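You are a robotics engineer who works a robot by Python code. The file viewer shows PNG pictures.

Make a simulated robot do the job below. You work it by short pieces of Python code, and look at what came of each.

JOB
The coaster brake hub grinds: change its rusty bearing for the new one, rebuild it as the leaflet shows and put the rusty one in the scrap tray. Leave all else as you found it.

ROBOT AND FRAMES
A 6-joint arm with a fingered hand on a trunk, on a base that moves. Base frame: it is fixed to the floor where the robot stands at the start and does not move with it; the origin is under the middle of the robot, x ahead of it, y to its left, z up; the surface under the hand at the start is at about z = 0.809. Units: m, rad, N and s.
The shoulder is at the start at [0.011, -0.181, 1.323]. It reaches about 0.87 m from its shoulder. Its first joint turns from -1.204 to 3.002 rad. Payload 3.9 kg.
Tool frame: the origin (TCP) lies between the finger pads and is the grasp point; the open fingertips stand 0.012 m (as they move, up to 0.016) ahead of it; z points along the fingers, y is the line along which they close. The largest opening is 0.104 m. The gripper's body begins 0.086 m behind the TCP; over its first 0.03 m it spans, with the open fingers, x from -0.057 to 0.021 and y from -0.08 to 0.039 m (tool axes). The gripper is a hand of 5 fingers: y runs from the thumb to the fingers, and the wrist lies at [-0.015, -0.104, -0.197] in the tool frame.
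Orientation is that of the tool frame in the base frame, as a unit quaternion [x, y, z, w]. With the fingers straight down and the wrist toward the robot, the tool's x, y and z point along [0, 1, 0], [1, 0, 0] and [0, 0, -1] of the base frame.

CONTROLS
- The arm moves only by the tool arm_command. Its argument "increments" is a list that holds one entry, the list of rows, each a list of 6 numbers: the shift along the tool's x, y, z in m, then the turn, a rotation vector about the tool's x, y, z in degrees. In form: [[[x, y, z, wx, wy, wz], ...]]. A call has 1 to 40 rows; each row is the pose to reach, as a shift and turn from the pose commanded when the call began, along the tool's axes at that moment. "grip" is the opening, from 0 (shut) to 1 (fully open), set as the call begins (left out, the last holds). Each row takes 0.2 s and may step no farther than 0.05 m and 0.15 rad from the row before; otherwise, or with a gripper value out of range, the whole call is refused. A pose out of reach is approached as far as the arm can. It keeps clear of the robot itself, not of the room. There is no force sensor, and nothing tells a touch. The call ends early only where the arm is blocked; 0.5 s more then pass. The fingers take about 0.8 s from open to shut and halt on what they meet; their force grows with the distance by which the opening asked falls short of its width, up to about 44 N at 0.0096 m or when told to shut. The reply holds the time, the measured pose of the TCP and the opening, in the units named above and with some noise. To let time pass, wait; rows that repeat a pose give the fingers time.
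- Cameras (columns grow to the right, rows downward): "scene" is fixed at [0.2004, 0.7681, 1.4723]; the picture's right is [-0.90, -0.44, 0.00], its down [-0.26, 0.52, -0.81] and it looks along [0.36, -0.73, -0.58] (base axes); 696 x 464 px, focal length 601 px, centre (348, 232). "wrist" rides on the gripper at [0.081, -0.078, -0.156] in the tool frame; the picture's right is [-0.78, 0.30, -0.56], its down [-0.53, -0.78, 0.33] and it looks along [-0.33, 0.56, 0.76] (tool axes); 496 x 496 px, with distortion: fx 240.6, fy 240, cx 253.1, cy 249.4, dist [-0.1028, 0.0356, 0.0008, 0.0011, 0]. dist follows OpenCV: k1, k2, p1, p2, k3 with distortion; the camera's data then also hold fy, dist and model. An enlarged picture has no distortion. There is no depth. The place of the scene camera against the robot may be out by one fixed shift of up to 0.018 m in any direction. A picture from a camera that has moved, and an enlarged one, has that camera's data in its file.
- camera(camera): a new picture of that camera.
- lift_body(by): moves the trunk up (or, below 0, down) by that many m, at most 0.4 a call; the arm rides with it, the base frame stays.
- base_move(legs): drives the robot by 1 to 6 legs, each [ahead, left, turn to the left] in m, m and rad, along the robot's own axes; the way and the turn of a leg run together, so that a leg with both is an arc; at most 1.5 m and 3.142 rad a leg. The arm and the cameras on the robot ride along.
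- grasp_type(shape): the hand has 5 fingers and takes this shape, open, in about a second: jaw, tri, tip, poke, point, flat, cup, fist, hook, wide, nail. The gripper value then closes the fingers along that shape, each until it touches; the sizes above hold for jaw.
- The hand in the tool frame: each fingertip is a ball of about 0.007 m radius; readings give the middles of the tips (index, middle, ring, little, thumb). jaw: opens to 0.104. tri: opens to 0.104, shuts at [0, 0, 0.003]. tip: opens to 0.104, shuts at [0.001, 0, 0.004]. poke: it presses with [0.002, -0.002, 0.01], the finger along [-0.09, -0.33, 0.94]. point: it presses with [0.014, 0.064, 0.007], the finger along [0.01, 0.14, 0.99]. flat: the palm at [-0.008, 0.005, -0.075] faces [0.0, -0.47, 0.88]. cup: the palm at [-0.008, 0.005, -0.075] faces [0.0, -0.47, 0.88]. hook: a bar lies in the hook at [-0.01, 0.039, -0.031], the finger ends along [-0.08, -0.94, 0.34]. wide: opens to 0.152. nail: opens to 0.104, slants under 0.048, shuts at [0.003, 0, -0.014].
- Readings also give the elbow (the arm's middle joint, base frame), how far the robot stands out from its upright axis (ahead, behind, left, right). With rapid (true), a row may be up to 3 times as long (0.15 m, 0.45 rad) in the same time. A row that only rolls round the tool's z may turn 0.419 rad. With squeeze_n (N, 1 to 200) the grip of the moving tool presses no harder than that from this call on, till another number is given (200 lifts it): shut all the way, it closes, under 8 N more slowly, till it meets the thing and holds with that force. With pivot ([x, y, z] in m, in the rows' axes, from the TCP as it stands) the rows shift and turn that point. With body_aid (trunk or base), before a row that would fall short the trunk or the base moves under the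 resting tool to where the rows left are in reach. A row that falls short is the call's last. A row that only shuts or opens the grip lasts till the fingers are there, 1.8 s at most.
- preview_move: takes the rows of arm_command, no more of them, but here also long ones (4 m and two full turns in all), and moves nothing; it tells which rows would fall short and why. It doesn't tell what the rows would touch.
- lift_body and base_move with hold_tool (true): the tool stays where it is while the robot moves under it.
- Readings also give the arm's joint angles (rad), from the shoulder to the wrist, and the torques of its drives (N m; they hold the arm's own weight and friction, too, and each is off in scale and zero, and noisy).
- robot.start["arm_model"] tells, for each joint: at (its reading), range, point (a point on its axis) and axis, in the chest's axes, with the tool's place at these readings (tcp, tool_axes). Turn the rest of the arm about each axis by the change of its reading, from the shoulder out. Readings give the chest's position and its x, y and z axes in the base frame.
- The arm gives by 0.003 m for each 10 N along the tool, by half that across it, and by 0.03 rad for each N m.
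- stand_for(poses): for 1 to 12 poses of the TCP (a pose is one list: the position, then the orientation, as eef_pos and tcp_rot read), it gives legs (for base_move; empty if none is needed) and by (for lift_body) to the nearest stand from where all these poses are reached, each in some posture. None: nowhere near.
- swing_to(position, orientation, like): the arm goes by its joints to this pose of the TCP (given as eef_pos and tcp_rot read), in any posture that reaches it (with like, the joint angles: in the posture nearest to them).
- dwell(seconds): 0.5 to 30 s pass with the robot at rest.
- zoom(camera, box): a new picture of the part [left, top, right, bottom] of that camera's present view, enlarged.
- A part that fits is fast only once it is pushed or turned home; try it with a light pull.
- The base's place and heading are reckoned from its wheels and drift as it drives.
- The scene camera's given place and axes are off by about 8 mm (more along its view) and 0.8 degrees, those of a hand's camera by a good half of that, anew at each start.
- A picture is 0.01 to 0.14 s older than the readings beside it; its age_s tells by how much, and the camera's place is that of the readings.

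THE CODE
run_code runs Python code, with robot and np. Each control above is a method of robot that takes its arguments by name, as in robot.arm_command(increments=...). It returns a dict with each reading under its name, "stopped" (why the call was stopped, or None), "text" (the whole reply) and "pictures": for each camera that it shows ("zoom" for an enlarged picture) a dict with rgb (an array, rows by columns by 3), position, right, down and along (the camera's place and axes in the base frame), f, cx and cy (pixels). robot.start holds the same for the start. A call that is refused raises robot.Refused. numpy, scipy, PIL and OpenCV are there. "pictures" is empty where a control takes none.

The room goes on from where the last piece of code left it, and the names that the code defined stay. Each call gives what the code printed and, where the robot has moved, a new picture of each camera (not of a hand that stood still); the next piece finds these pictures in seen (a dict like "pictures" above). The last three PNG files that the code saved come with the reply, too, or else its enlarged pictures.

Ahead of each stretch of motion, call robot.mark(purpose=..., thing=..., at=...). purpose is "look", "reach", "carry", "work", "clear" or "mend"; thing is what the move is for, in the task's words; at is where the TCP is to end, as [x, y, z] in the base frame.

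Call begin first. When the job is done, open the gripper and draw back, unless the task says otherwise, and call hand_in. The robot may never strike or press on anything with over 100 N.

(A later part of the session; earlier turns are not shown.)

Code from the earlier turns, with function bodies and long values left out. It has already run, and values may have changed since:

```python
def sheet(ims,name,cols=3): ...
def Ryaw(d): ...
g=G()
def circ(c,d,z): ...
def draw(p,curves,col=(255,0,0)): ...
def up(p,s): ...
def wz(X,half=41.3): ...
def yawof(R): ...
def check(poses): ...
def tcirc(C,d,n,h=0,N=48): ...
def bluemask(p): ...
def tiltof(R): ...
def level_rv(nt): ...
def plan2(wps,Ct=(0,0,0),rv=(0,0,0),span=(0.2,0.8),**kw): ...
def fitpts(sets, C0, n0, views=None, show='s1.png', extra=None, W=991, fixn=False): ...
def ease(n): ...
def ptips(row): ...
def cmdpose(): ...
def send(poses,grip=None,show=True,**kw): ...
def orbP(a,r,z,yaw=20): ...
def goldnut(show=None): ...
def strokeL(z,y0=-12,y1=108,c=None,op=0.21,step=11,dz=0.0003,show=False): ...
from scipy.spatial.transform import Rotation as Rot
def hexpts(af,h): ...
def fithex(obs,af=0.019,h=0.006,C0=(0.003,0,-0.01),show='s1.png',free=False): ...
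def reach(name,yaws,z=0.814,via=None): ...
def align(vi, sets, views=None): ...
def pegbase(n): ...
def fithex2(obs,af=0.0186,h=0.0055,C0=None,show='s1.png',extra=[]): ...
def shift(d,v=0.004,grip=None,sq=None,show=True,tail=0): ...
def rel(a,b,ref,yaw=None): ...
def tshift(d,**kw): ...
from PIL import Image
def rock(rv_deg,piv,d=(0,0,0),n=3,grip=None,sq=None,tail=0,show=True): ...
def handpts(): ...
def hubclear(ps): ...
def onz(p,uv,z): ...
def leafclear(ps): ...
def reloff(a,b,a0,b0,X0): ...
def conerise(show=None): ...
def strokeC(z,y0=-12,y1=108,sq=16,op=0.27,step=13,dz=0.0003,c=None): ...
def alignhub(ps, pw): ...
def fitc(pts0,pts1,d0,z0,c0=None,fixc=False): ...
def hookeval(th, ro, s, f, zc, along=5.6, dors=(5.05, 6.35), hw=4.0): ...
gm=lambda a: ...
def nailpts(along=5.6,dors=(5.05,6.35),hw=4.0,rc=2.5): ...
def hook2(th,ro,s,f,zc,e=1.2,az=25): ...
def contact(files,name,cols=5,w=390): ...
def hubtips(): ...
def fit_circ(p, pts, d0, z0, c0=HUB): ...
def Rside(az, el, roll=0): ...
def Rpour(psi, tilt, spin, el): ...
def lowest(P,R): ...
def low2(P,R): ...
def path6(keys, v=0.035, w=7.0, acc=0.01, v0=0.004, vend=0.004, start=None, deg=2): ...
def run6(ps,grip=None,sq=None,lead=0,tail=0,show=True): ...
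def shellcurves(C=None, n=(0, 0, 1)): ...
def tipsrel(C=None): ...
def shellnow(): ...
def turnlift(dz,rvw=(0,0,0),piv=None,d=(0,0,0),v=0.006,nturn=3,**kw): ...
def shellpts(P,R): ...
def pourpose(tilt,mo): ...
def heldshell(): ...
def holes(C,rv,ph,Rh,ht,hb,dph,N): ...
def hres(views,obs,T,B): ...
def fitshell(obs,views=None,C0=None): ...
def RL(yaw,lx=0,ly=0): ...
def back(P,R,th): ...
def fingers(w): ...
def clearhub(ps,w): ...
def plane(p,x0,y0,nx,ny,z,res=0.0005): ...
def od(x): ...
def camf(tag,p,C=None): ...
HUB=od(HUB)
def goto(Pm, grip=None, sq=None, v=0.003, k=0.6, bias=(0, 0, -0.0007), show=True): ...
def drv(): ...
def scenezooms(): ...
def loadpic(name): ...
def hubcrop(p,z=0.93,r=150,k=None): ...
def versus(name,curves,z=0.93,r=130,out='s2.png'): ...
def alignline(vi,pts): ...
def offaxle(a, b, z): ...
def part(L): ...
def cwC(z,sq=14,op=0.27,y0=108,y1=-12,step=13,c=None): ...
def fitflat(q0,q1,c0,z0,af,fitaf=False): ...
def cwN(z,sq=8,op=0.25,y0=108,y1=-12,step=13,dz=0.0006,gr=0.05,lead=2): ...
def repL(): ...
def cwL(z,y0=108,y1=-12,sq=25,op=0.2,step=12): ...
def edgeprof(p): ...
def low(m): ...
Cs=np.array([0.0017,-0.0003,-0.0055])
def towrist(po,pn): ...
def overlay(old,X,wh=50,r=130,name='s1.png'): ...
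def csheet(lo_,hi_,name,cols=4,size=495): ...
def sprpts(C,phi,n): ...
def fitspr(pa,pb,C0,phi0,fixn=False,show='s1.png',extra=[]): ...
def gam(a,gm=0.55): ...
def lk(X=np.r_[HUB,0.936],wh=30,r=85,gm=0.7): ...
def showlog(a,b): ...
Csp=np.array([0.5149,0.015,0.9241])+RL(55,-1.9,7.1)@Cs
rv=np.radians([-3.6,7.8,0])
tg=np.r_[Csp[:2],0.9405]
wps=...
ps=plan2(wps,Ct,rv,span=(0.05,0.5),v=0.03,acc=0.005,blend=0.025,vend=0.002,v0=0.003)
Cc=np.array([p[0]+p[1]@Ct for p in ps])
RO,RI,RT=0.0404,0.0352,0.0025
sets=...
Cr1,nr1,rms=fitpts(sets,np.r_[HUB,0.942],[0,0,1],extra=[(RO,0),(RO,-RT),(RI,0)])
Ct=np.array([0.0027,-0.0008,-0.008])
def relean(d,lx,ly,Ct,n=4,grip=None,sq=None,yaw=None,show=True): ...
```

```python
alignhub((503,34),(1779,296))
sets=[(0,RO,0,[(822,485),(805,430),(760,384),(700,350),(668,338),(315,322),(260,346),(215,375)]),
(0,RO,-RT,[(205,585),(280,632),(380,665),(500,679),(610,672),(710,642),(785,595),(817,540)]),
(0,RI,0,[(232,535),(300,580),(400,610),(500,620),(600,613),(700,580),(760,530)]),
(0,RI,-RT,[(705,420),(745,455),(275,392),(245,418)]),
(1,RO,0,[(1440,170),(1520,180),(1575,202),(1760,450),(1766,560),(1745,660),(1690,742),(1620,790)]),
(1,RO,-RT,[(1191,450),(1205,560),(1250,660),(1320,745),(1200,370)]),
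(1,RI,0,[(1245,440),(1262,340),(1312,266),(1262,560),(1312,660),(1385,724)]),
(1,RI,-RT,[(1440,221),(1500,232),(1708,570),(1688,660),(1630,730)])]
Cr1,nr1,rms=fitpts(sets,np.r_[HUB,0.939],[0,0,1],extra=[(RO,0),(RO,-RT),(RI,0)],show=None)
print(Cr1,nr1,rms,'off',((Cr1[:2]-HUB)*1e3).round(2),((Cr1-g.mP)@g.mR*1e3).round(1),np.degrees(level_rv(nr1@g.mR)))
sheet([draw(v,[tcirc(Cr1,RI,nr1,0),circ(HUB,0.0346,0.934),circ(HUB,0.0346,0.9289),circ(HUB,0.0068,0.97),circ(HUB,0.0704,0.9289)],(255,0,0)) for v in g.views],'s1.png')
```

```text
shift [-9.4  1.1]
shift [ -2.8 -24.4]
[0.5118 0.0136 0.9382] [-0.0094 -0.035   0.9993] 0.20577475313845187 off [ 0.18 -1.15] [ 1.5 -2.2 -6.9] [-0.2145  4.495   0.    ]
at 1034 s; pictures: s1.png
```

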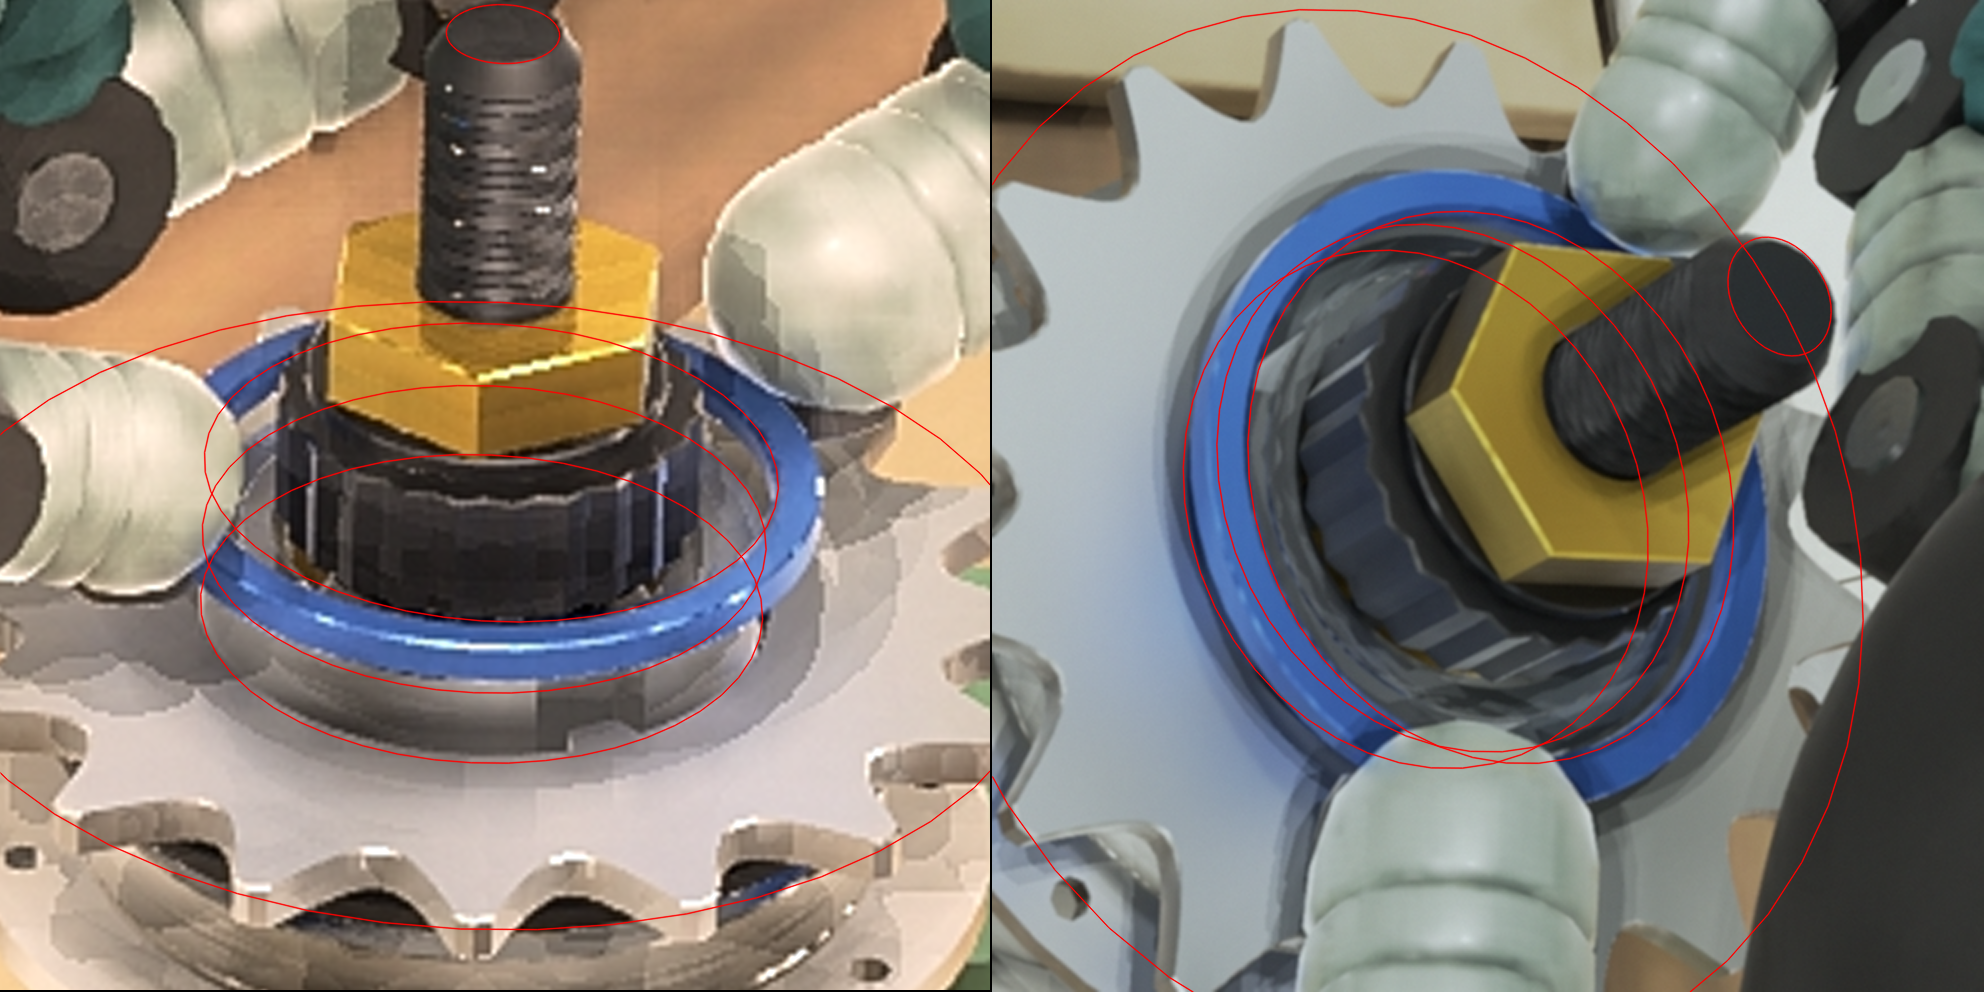

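```python
relean([0.0002,0.0003,-0.0032],-1.2,4.8,Ct,n=5)
lk(np.r_[HUB,0.937],wh=41.3,r=110,gm=0.85)
```

```text
t 1035.7  pos [0.5136 0.0155 0.9274] yaw 54.8 err [-3.6  0.1  1.1] [ 0.16 -0.16  0.15] w 0.0338 tq [7.48, 8.62, 6.43, -0.22, 0.58, -0.14] tips [[2.0, 24.0, -13.6], [-9.4, -3.6, -57.2], [2.7, -25.9, -14.4]]
at 1036 s; pictures: scene, wrist, s1.png
```

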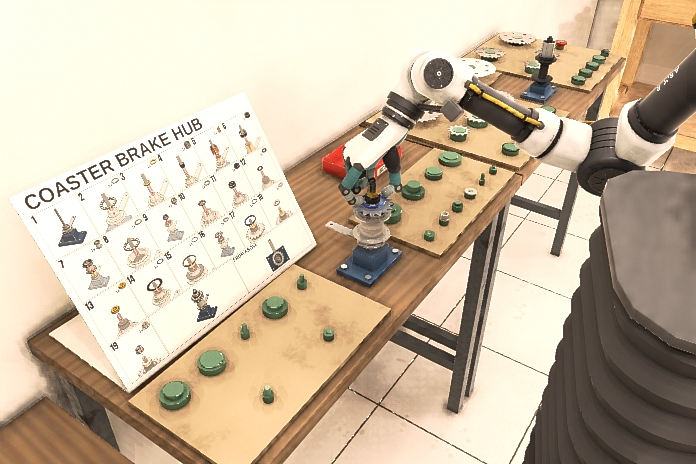

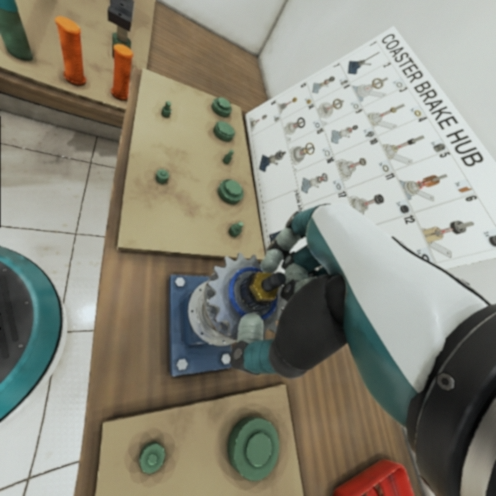

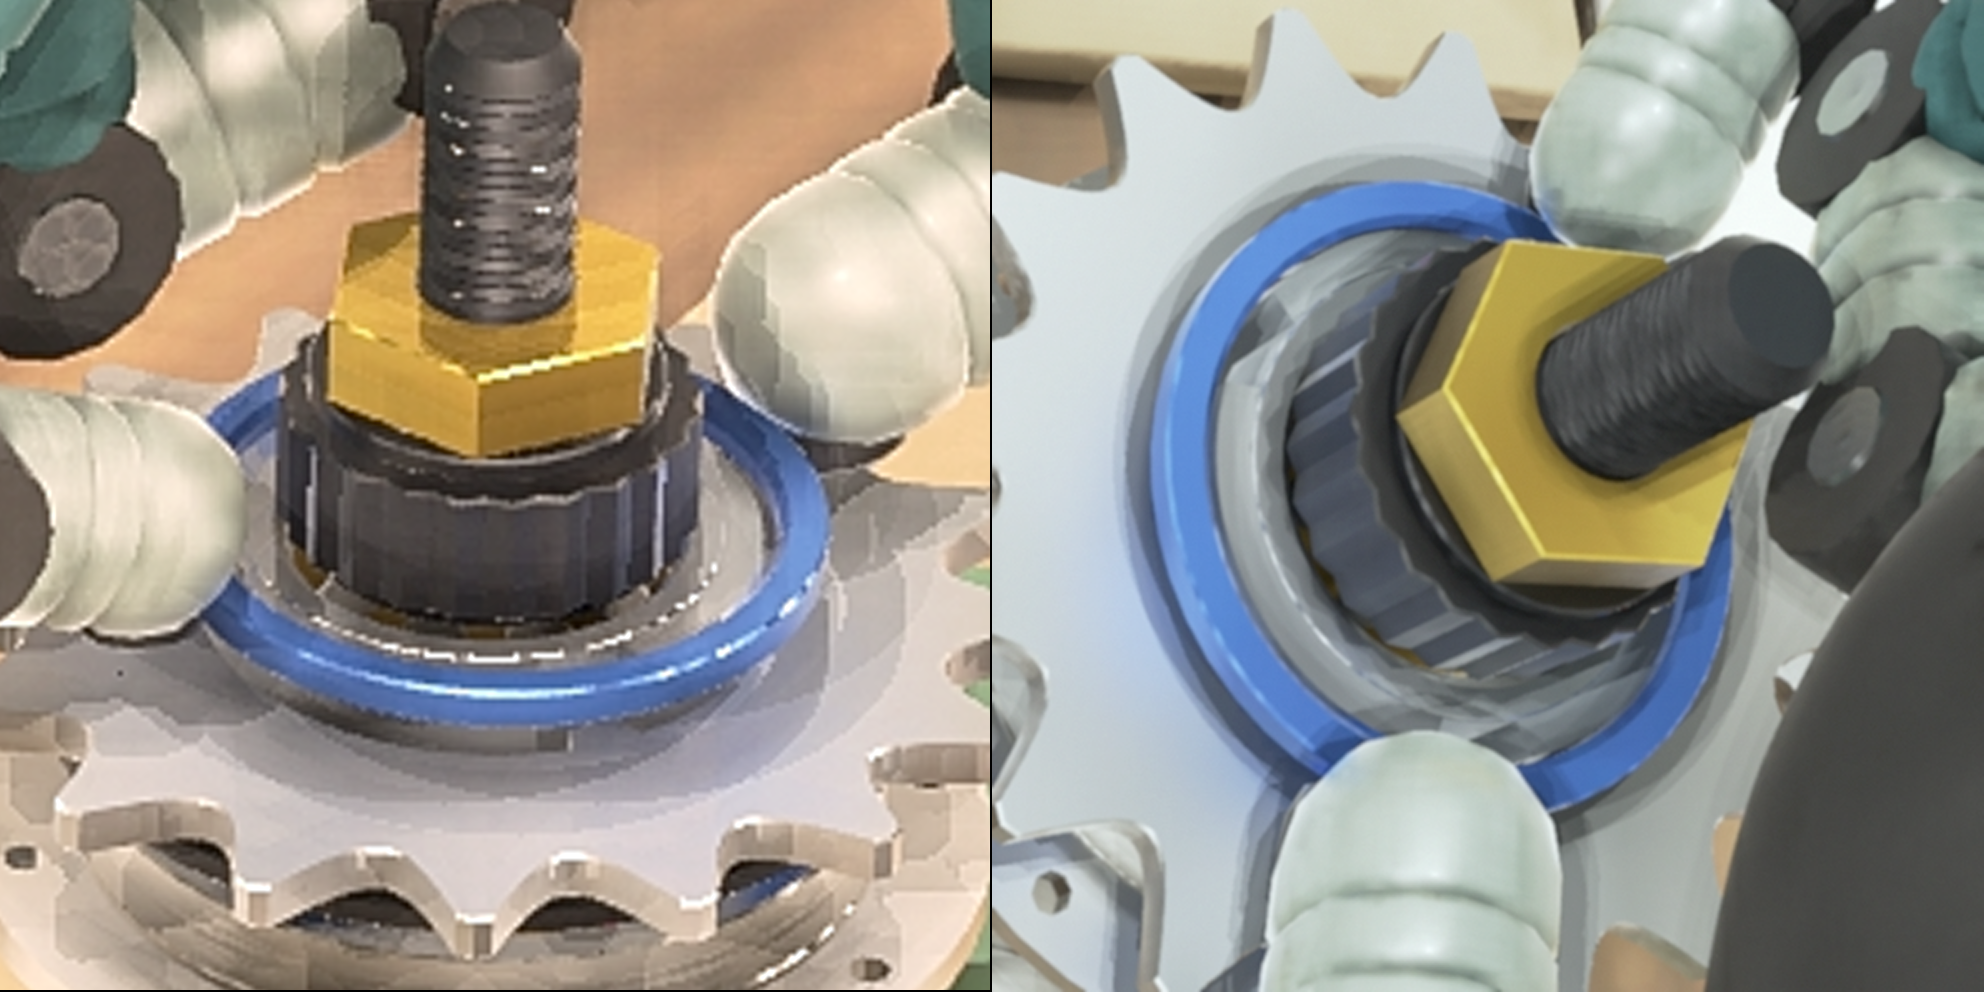

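```python
alignhub((503,34),(1779,294))
sets=[(0,RO,0,[(829,530),(812,472),(770,425),(715,392),(270,372),(230,396)]),
(0,RO,-RT,[(210,632),(290,682),(390,714),(510,727),(620,718),(720,687),(792,640),(824,585)]),
(0,RI,0,[(238,582),(305,627),(405,657),(505,667),(605,660),(705,628),(767,577)]),
(0,RI,-RT,[(710,465),(750,500),(275,428),(250,450)]),
(1,RO,0,[(1405,180),(1485,190),(1540,212),(1730,520),(1728,590),(1708,675),(1655,755),(1585,800)]),
(1,RO,-RT,[(1152,460),(1167,572),(1212,672),(1283,757),(1161,380)]),
(1,RI,0,[(1207,450),(1224,350),(1274,276),(1224,570),(1274,670),(1348,735)]),
(1,RI,-RT,[(1402,229),(1462,240),(1672,600),(1650,670),(1592,740)])]
Cr1,nr1,rms=fitpts(sets,np.r_[HUB,0.936],[0,0,1],extra=[(RO,0),(RO,-RT),(RI,0)],show='s1.png')
print(Cr1,nr1,rms,'off',((Cr1[:2]-HUB)*1e3).round(2),((Cr1-g.mP)@g.mR*1e3).round(1),np.degrees(level_rv(nr1@g.mR)))
b=wz(np.r_[HUB,0.935],30);Image.fromarray(gam(up(b,3)['rgb'],0.7)).save('s2.png')
```

```text
shift [-9.4  1.1]
shift [-17.  -30.8]
[0.5117 0.0135 0.9352] [-0.0264 -0.0103  0.9996] 0.20864885408848374 off [ 0.05 -1.3 ] [ 1.  -2.6 -7.8] [-0.0664  5.6612  0.    ]
at 1036 s; pictures: s1.png, s2.png
```

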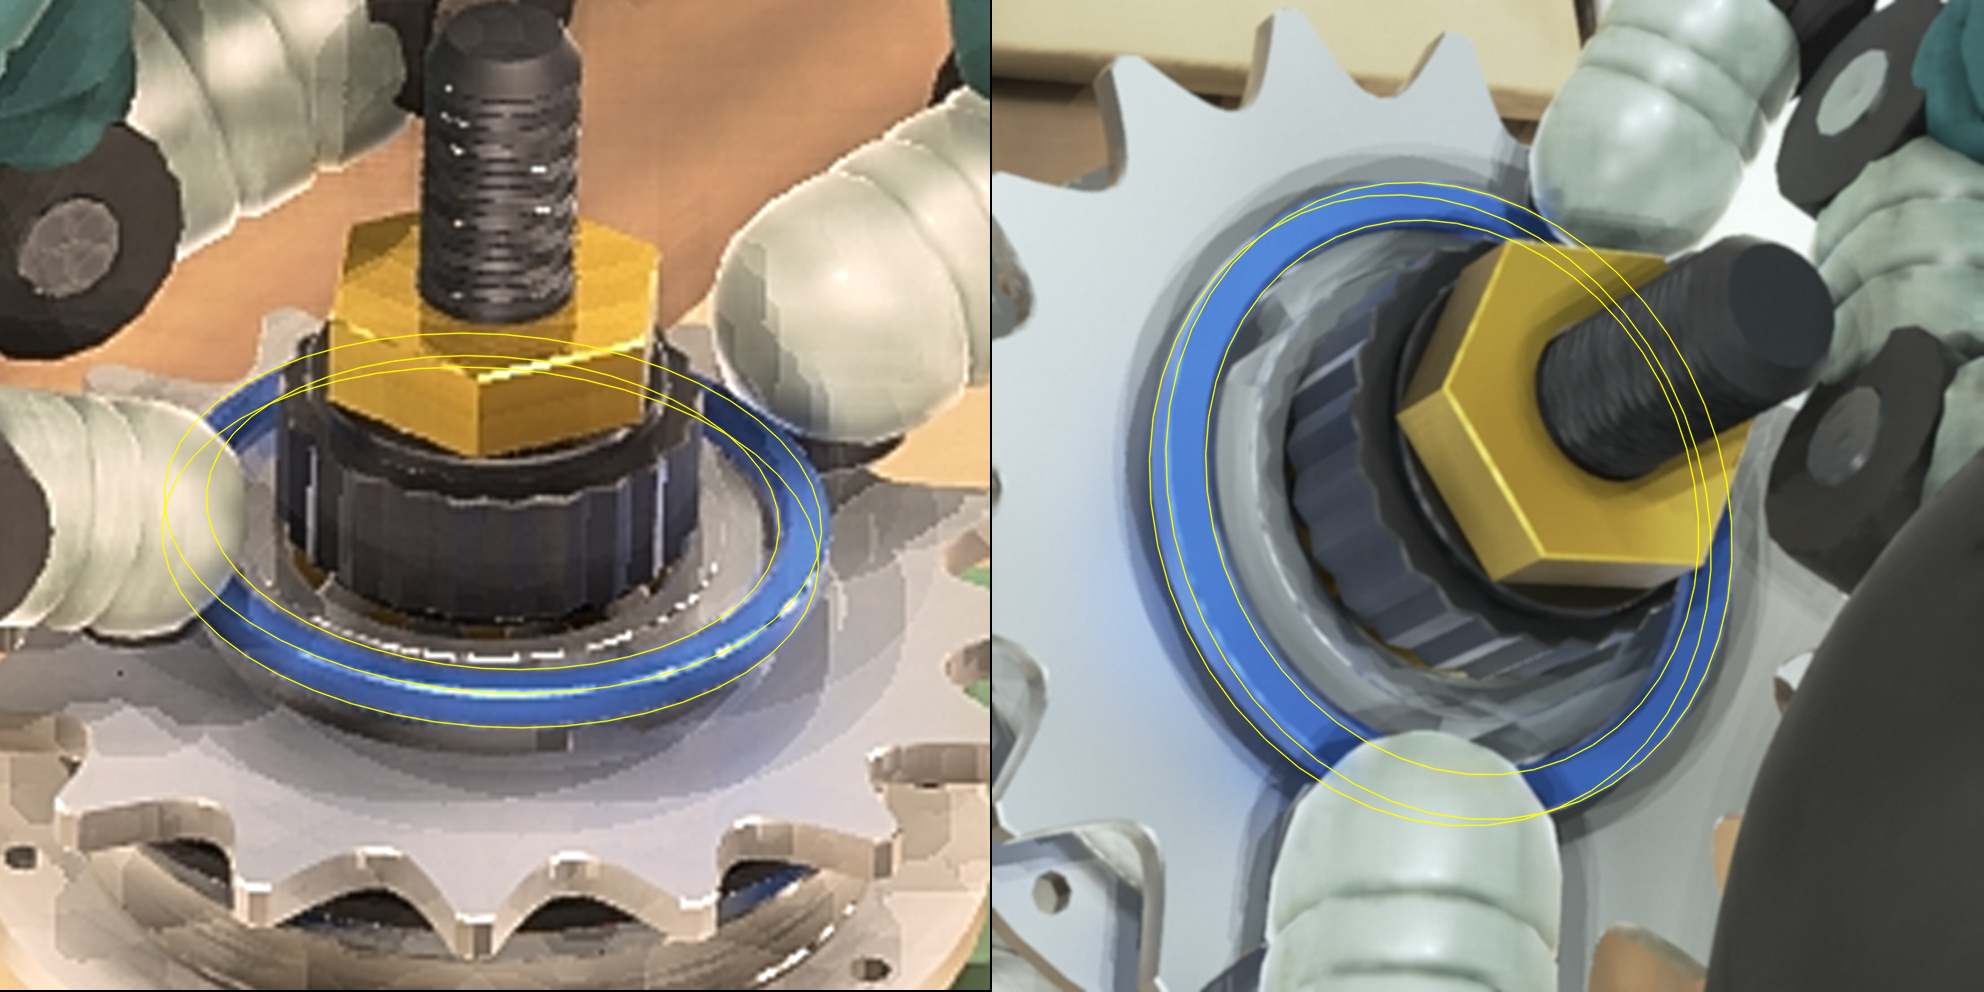

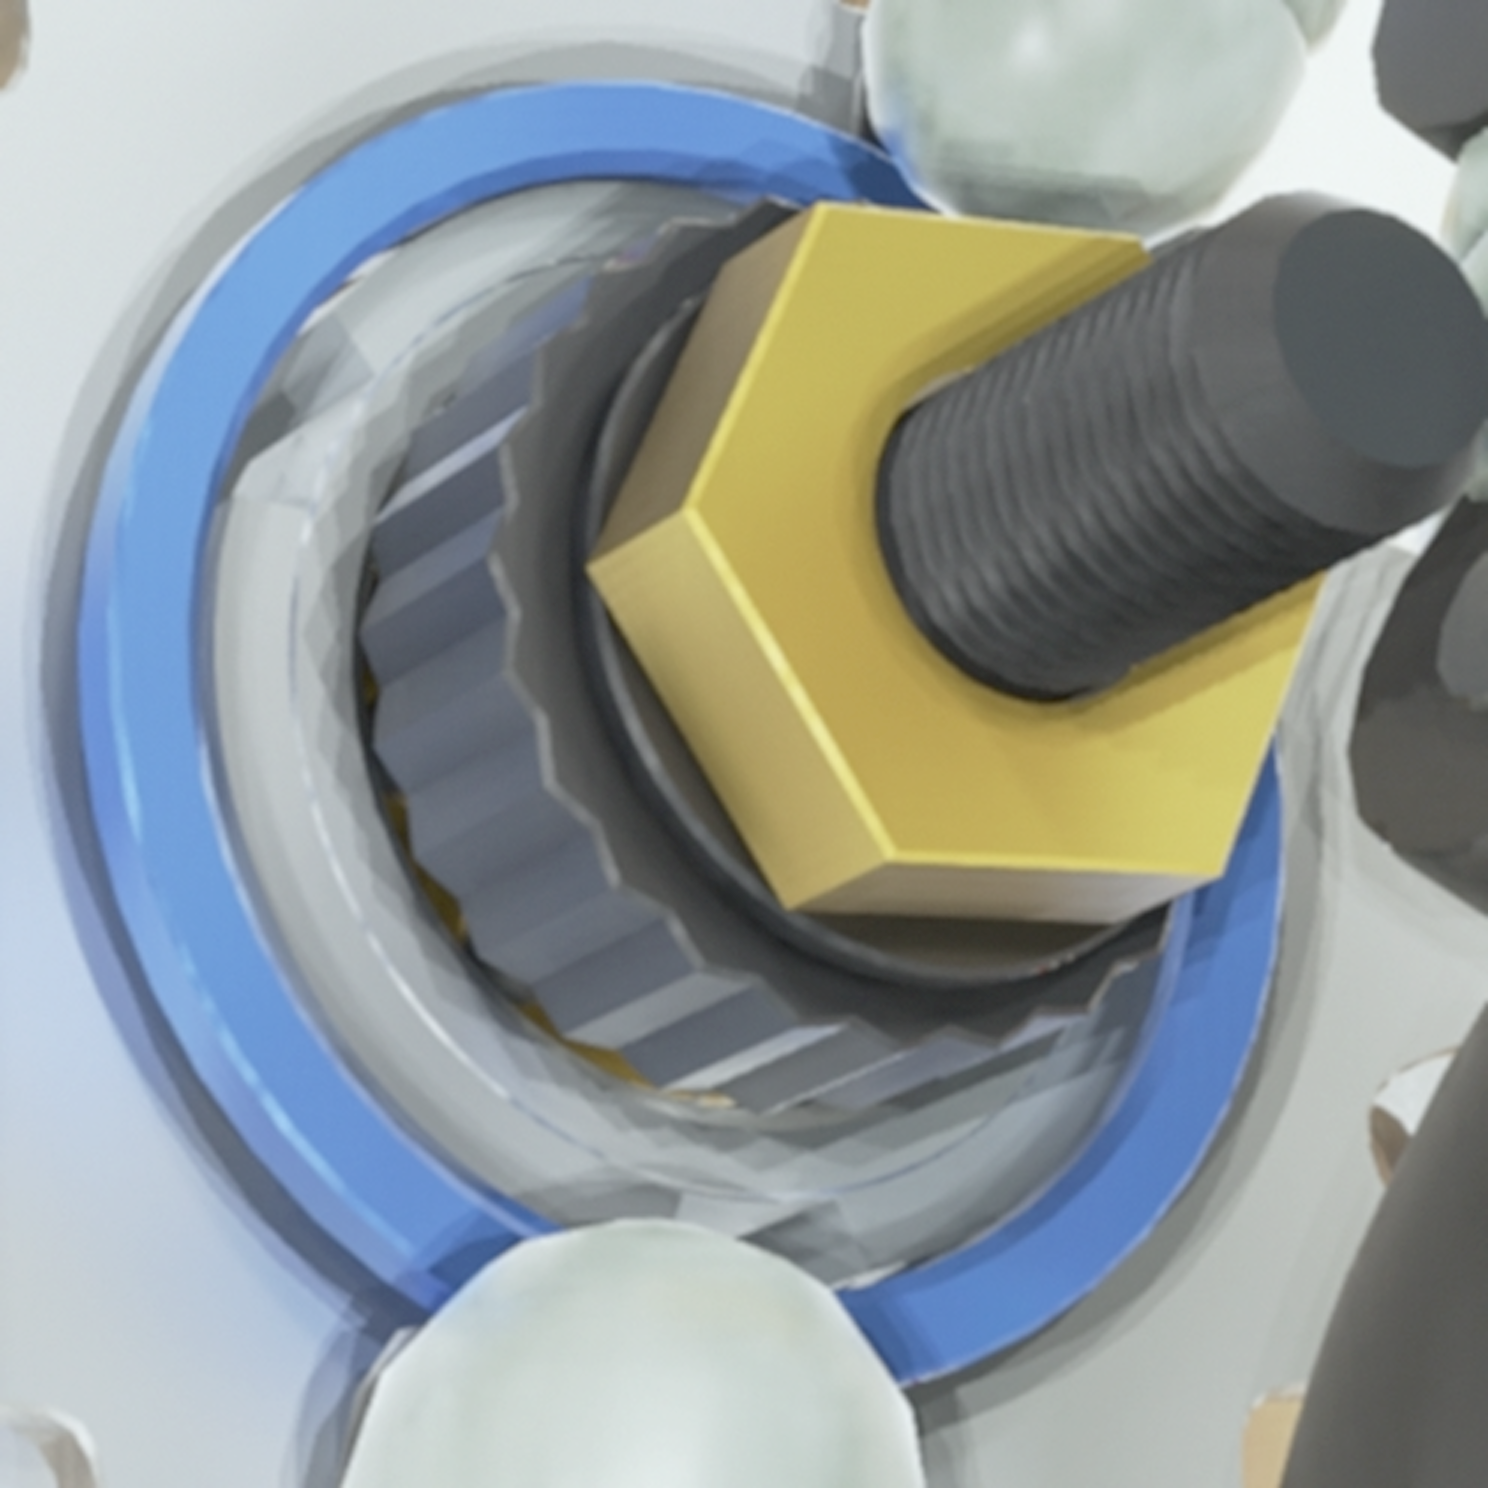

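```python
shift([0.0001,0,-0.0032],v=0.0009)
lk(np.r_[HUB,0.937],wh=41.3,r=110,gm=0.85)
versus('729_zoom',[circ(HUB,0.0404,0.9315),circ(HUB,0.0404,0.929)],z=0.932,r=110)
```

```text
t 1036.6  pos [0.5147 0.0154 0.9256] yaw 54.9 err [-2.6 -0.1  2.4] [ 0.06 -0.21  0.28] w 0.0339 tq [6.77, 8.63, 5.46, 0.05, 0.57, -0.11] tips [[2.0, 24.0, -13.6], [-9.4, -3.6, -57.2], [2.7, -25.9, -14.4]]
at 1037 s; pictures: scene, wrist, s1.png, s2.png
```

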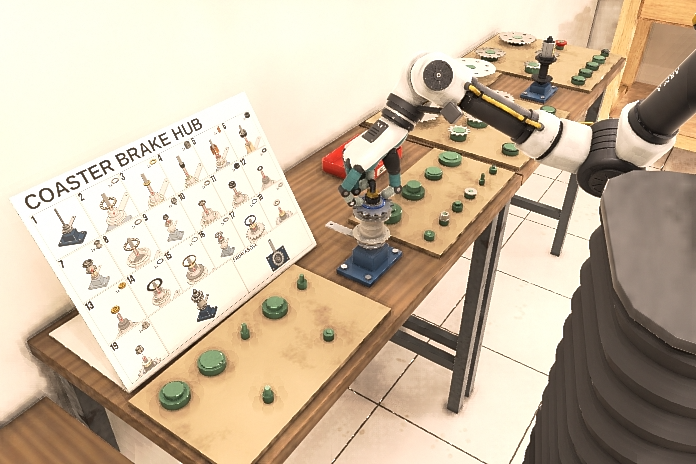

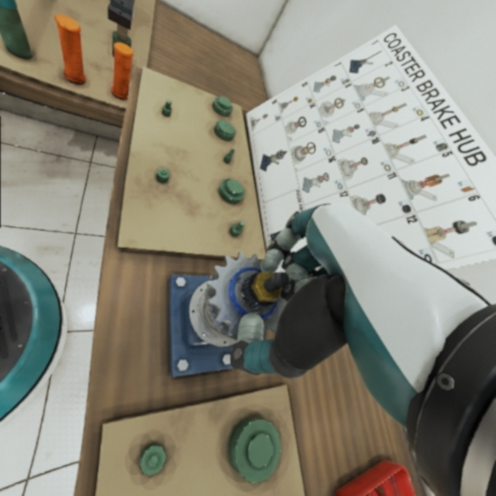

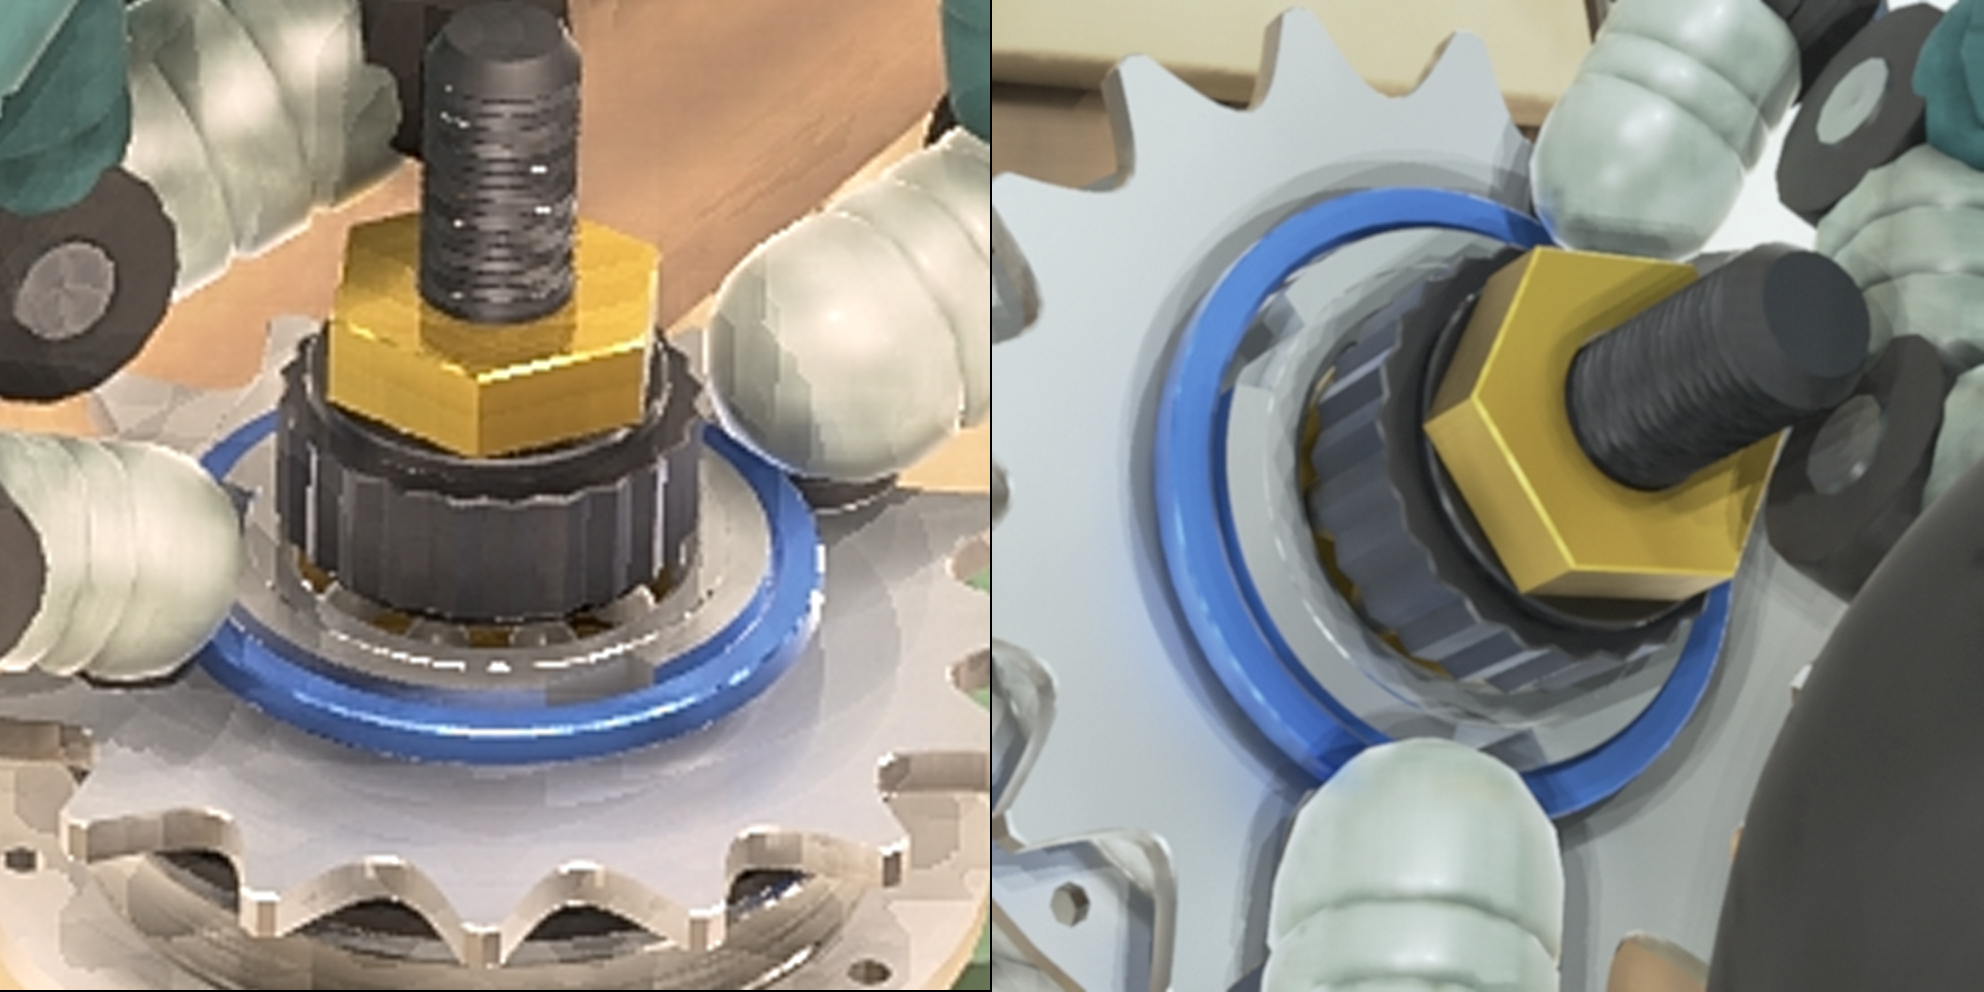

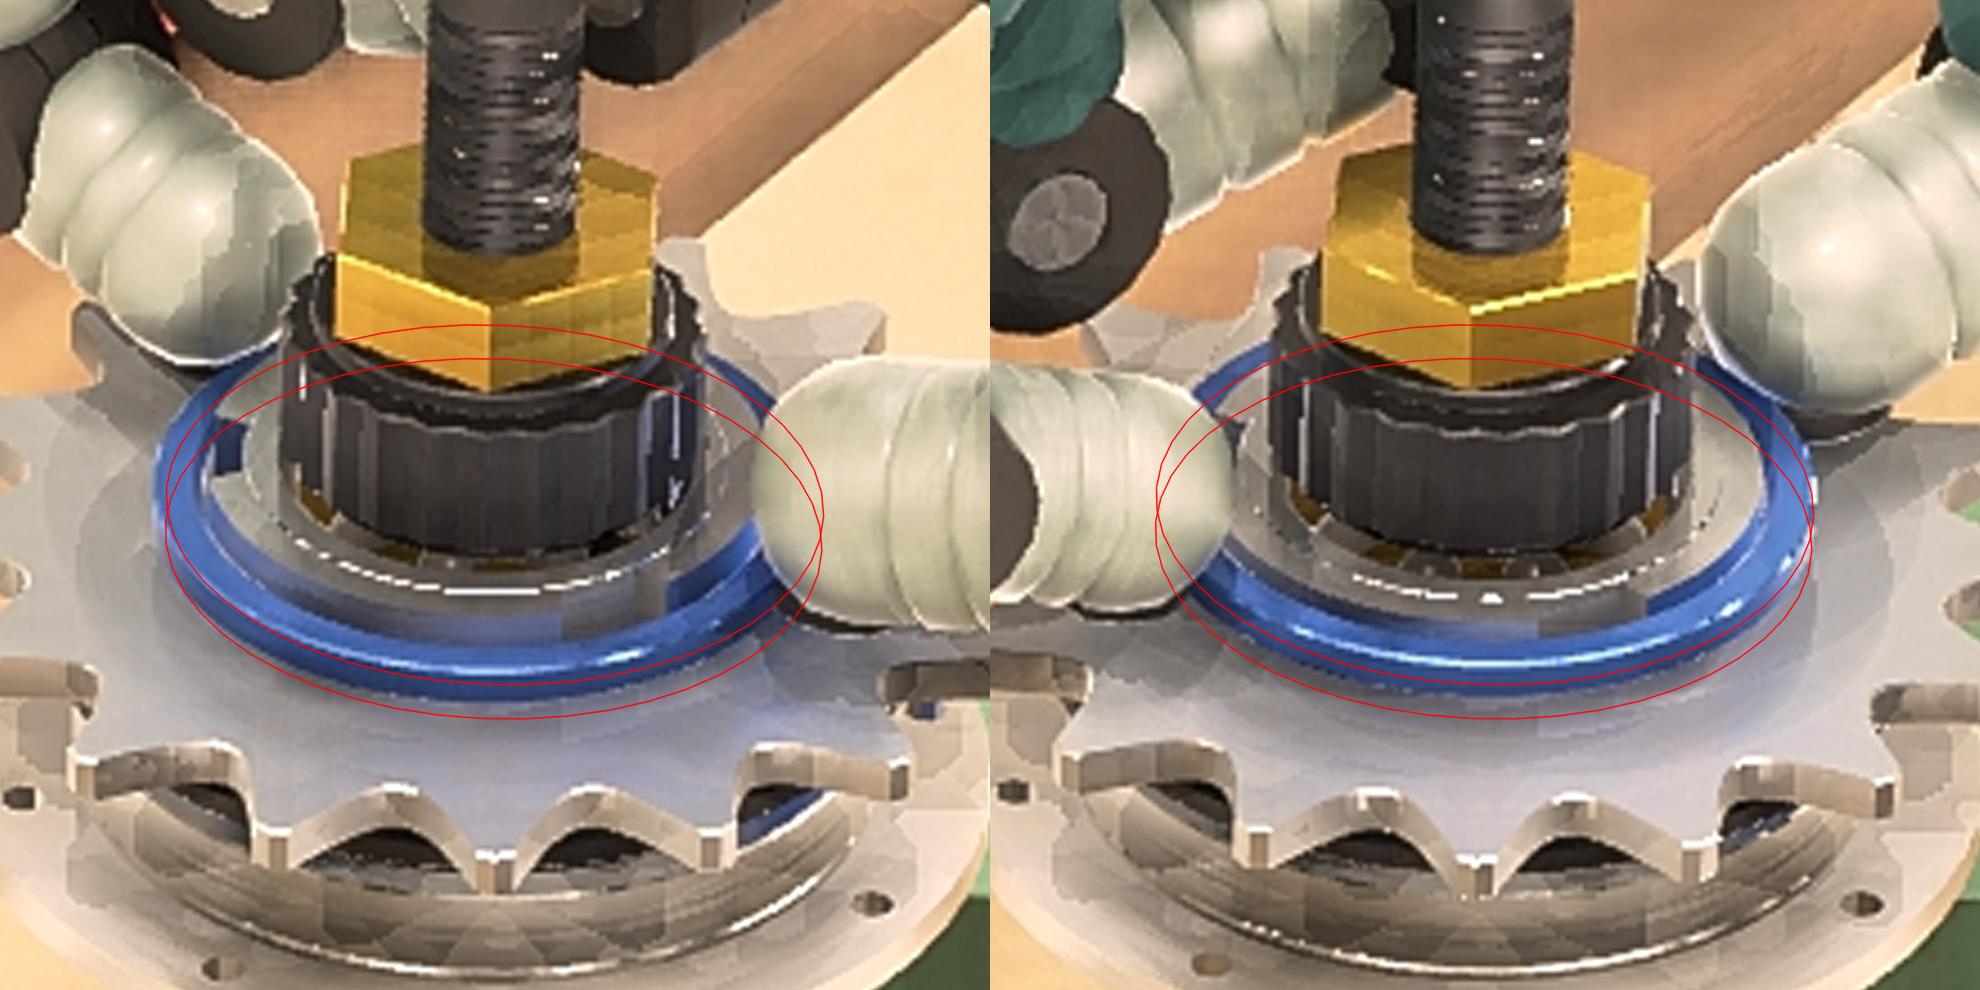

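```python
robot.mark(purpose='work',thing='snap ring 17',at=[round(float(x),4) for x in np.r_[g.P[:2],0.924]])
P0=g.P.copy()
ps=[(P0+np.array(d)*1e-3,g.R) for d in [(0,0,0.3),(0,0,1.0),(0,0,2.0),(0,0,4),(0,0,6),(0,0,6.8)]]
send(ps,grip=0.385)
lk(np.r_[HUB,0.937],wh=41.3,r=110,gm=0.85)
versus('136_zoom',[circ(HUB,0.0404,0.9315),circ(HUB,0.0404,0.929)],z=0.932,r=110)
```

```text
t 1038.8  pos [0.5151 0.0148 0.9297] yaw 54.8 err [-2.1 -0.7 -0.3] [ 0.06 -0.11  0.17] w 0.0408 tq [7.88, 9.34, 7.04, -0.08, 0.59, -0.06] tips [[1.5, 27.3, -13.5], [-9.0, -4.1, -47.4], [2.1, -29.4, -13.7]]
at 1039 s; pictures: scene, wrist, s1.png, s2.png
```

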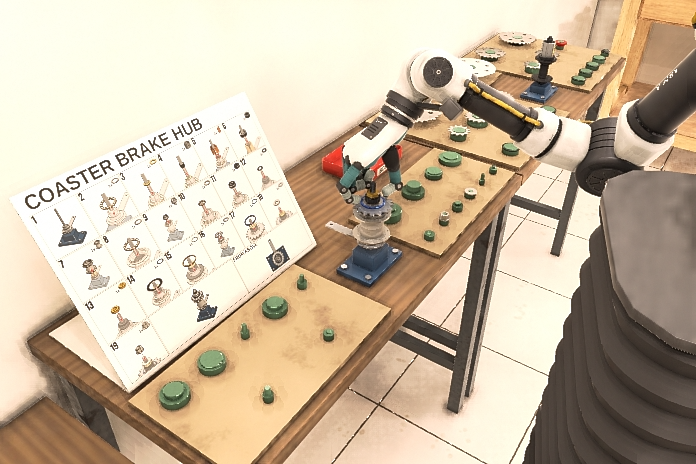

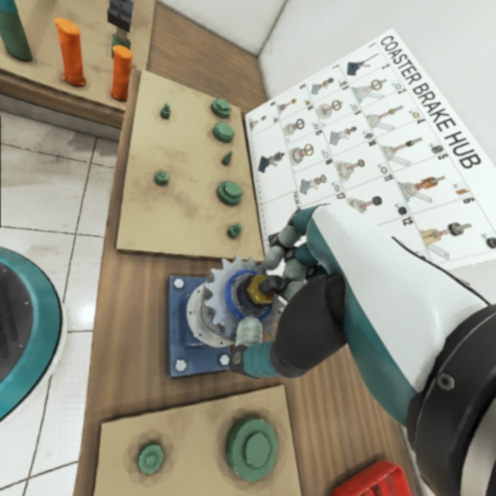

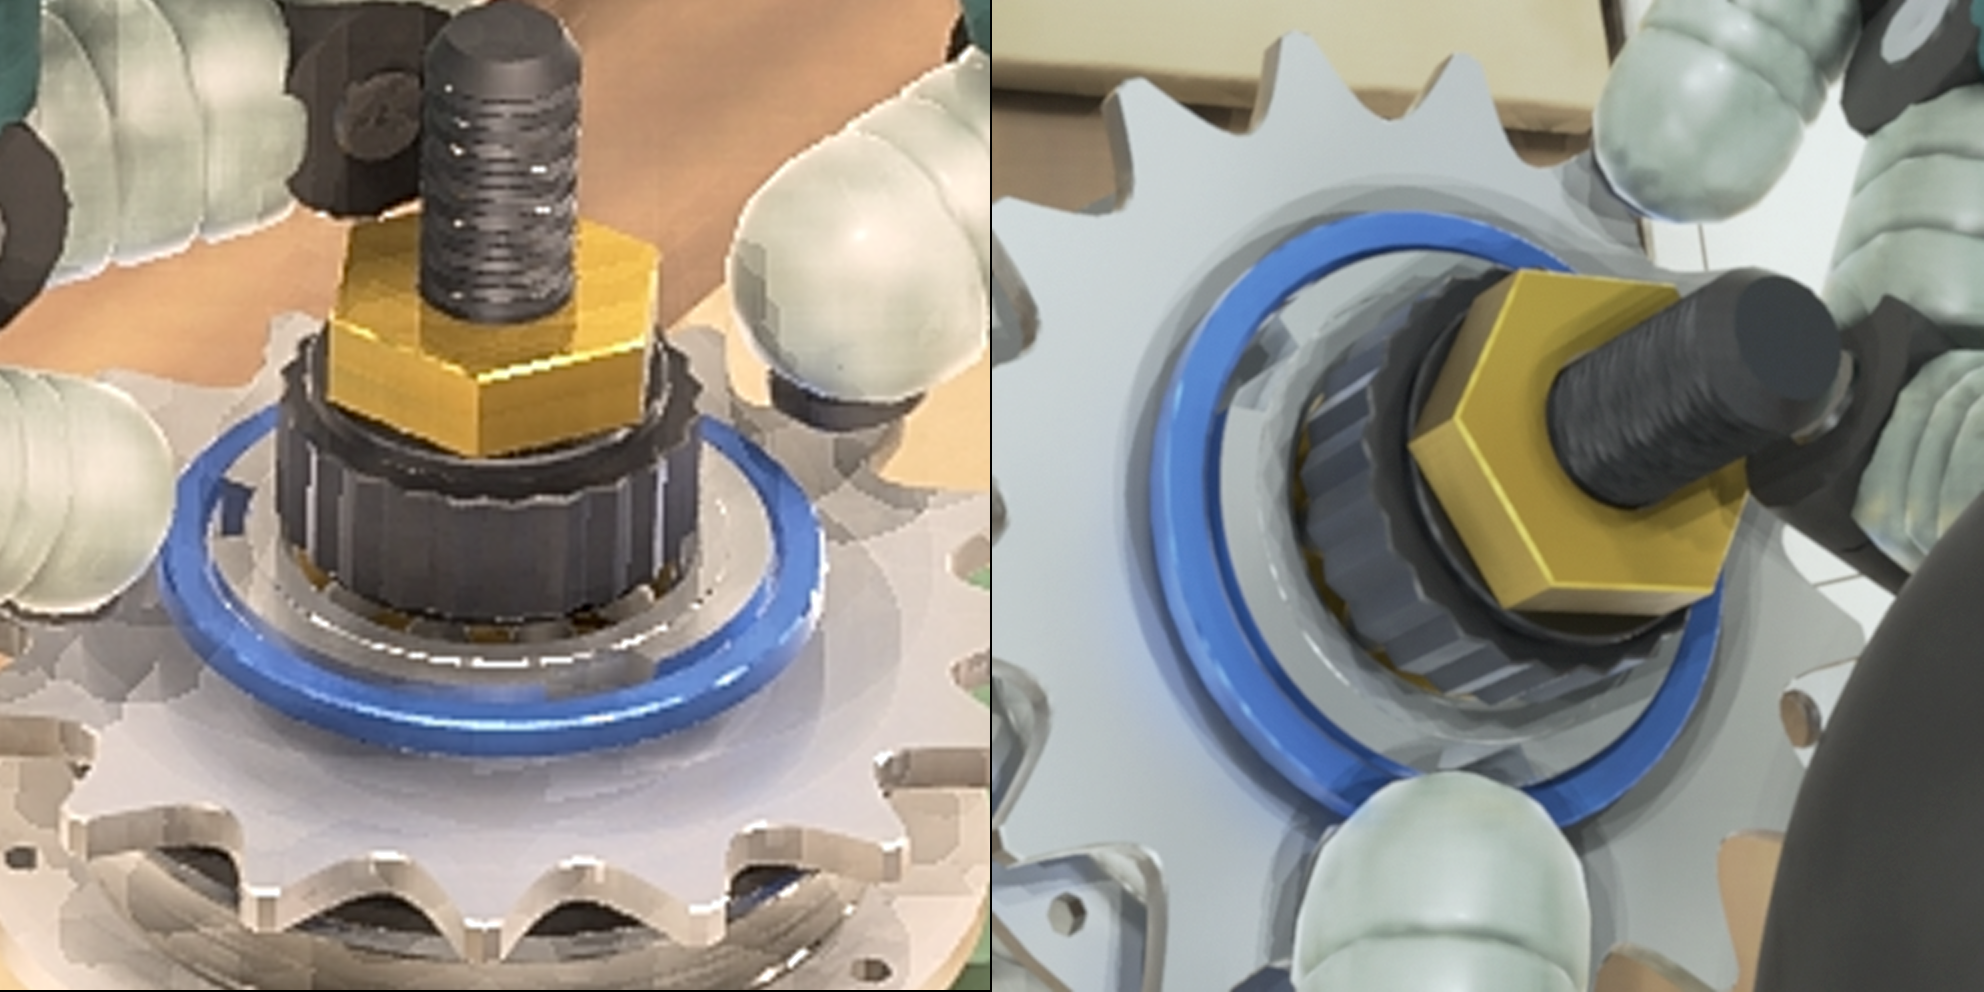

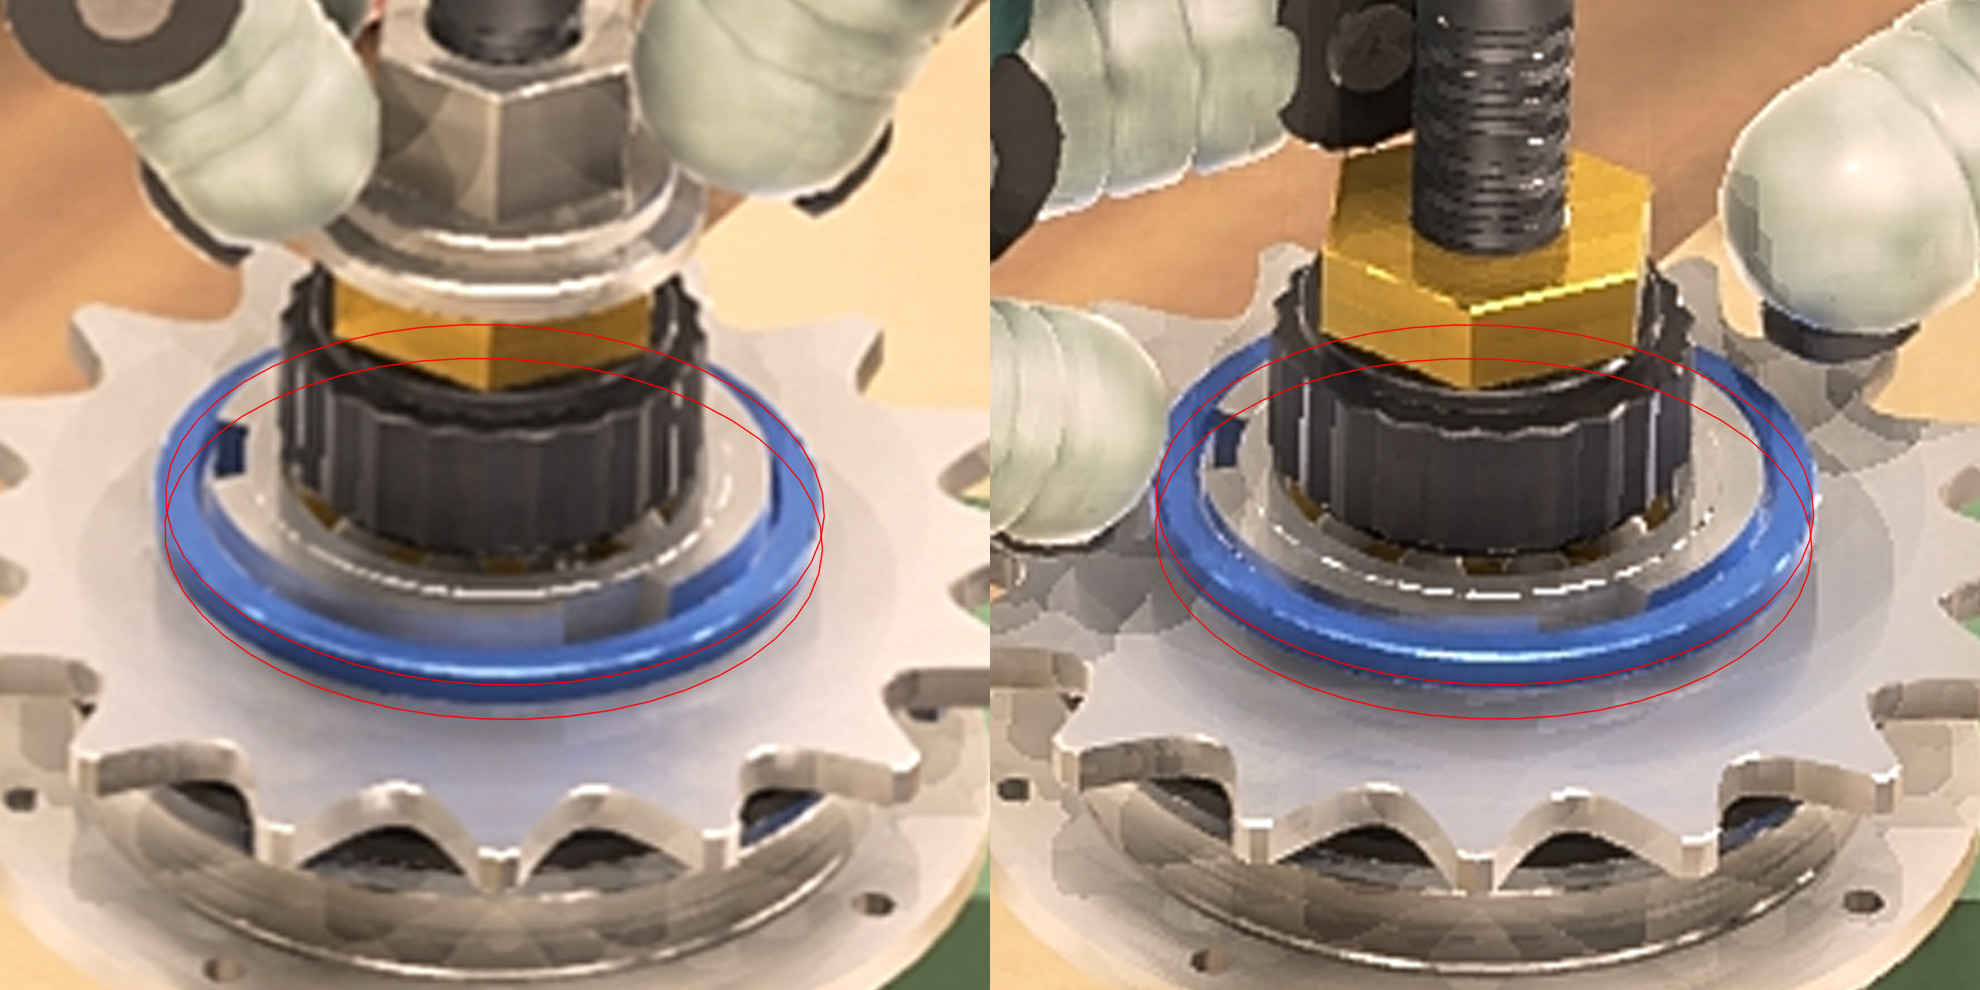

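```python
P0=g.P.copy()
ps=[(P0+np.array(d)*1e-3,g.R) for d in [(0,0,0),(0,0,0),(0,0,-0.3),(0,0,-1.2),(0,0,-2.4),(0,0,-3.4),(0,0,-3.8)]]
send(ps,grip=0.297,squeeze_n=15)
lk(np.r_[HUB,0.937],wh=41.3,r=110,gm=0.85)
```

```text
t 1040.8  pos [0.5161 0.014  0.9267] yaw 54.9 err [-1.2 -1.4  0.5] [ 0.13 -0.13  0.24] w 0.0306 tq [7.49, 9.19, 5.9, 0.02, 0.59, -0.15] tips [[1.8, 23.0, -13.0], [-9.2, -3.8, -46.1], [2.1, -22.8, -14.7]]
at 1041 s; pictures: scene, wrist, s1.png
```

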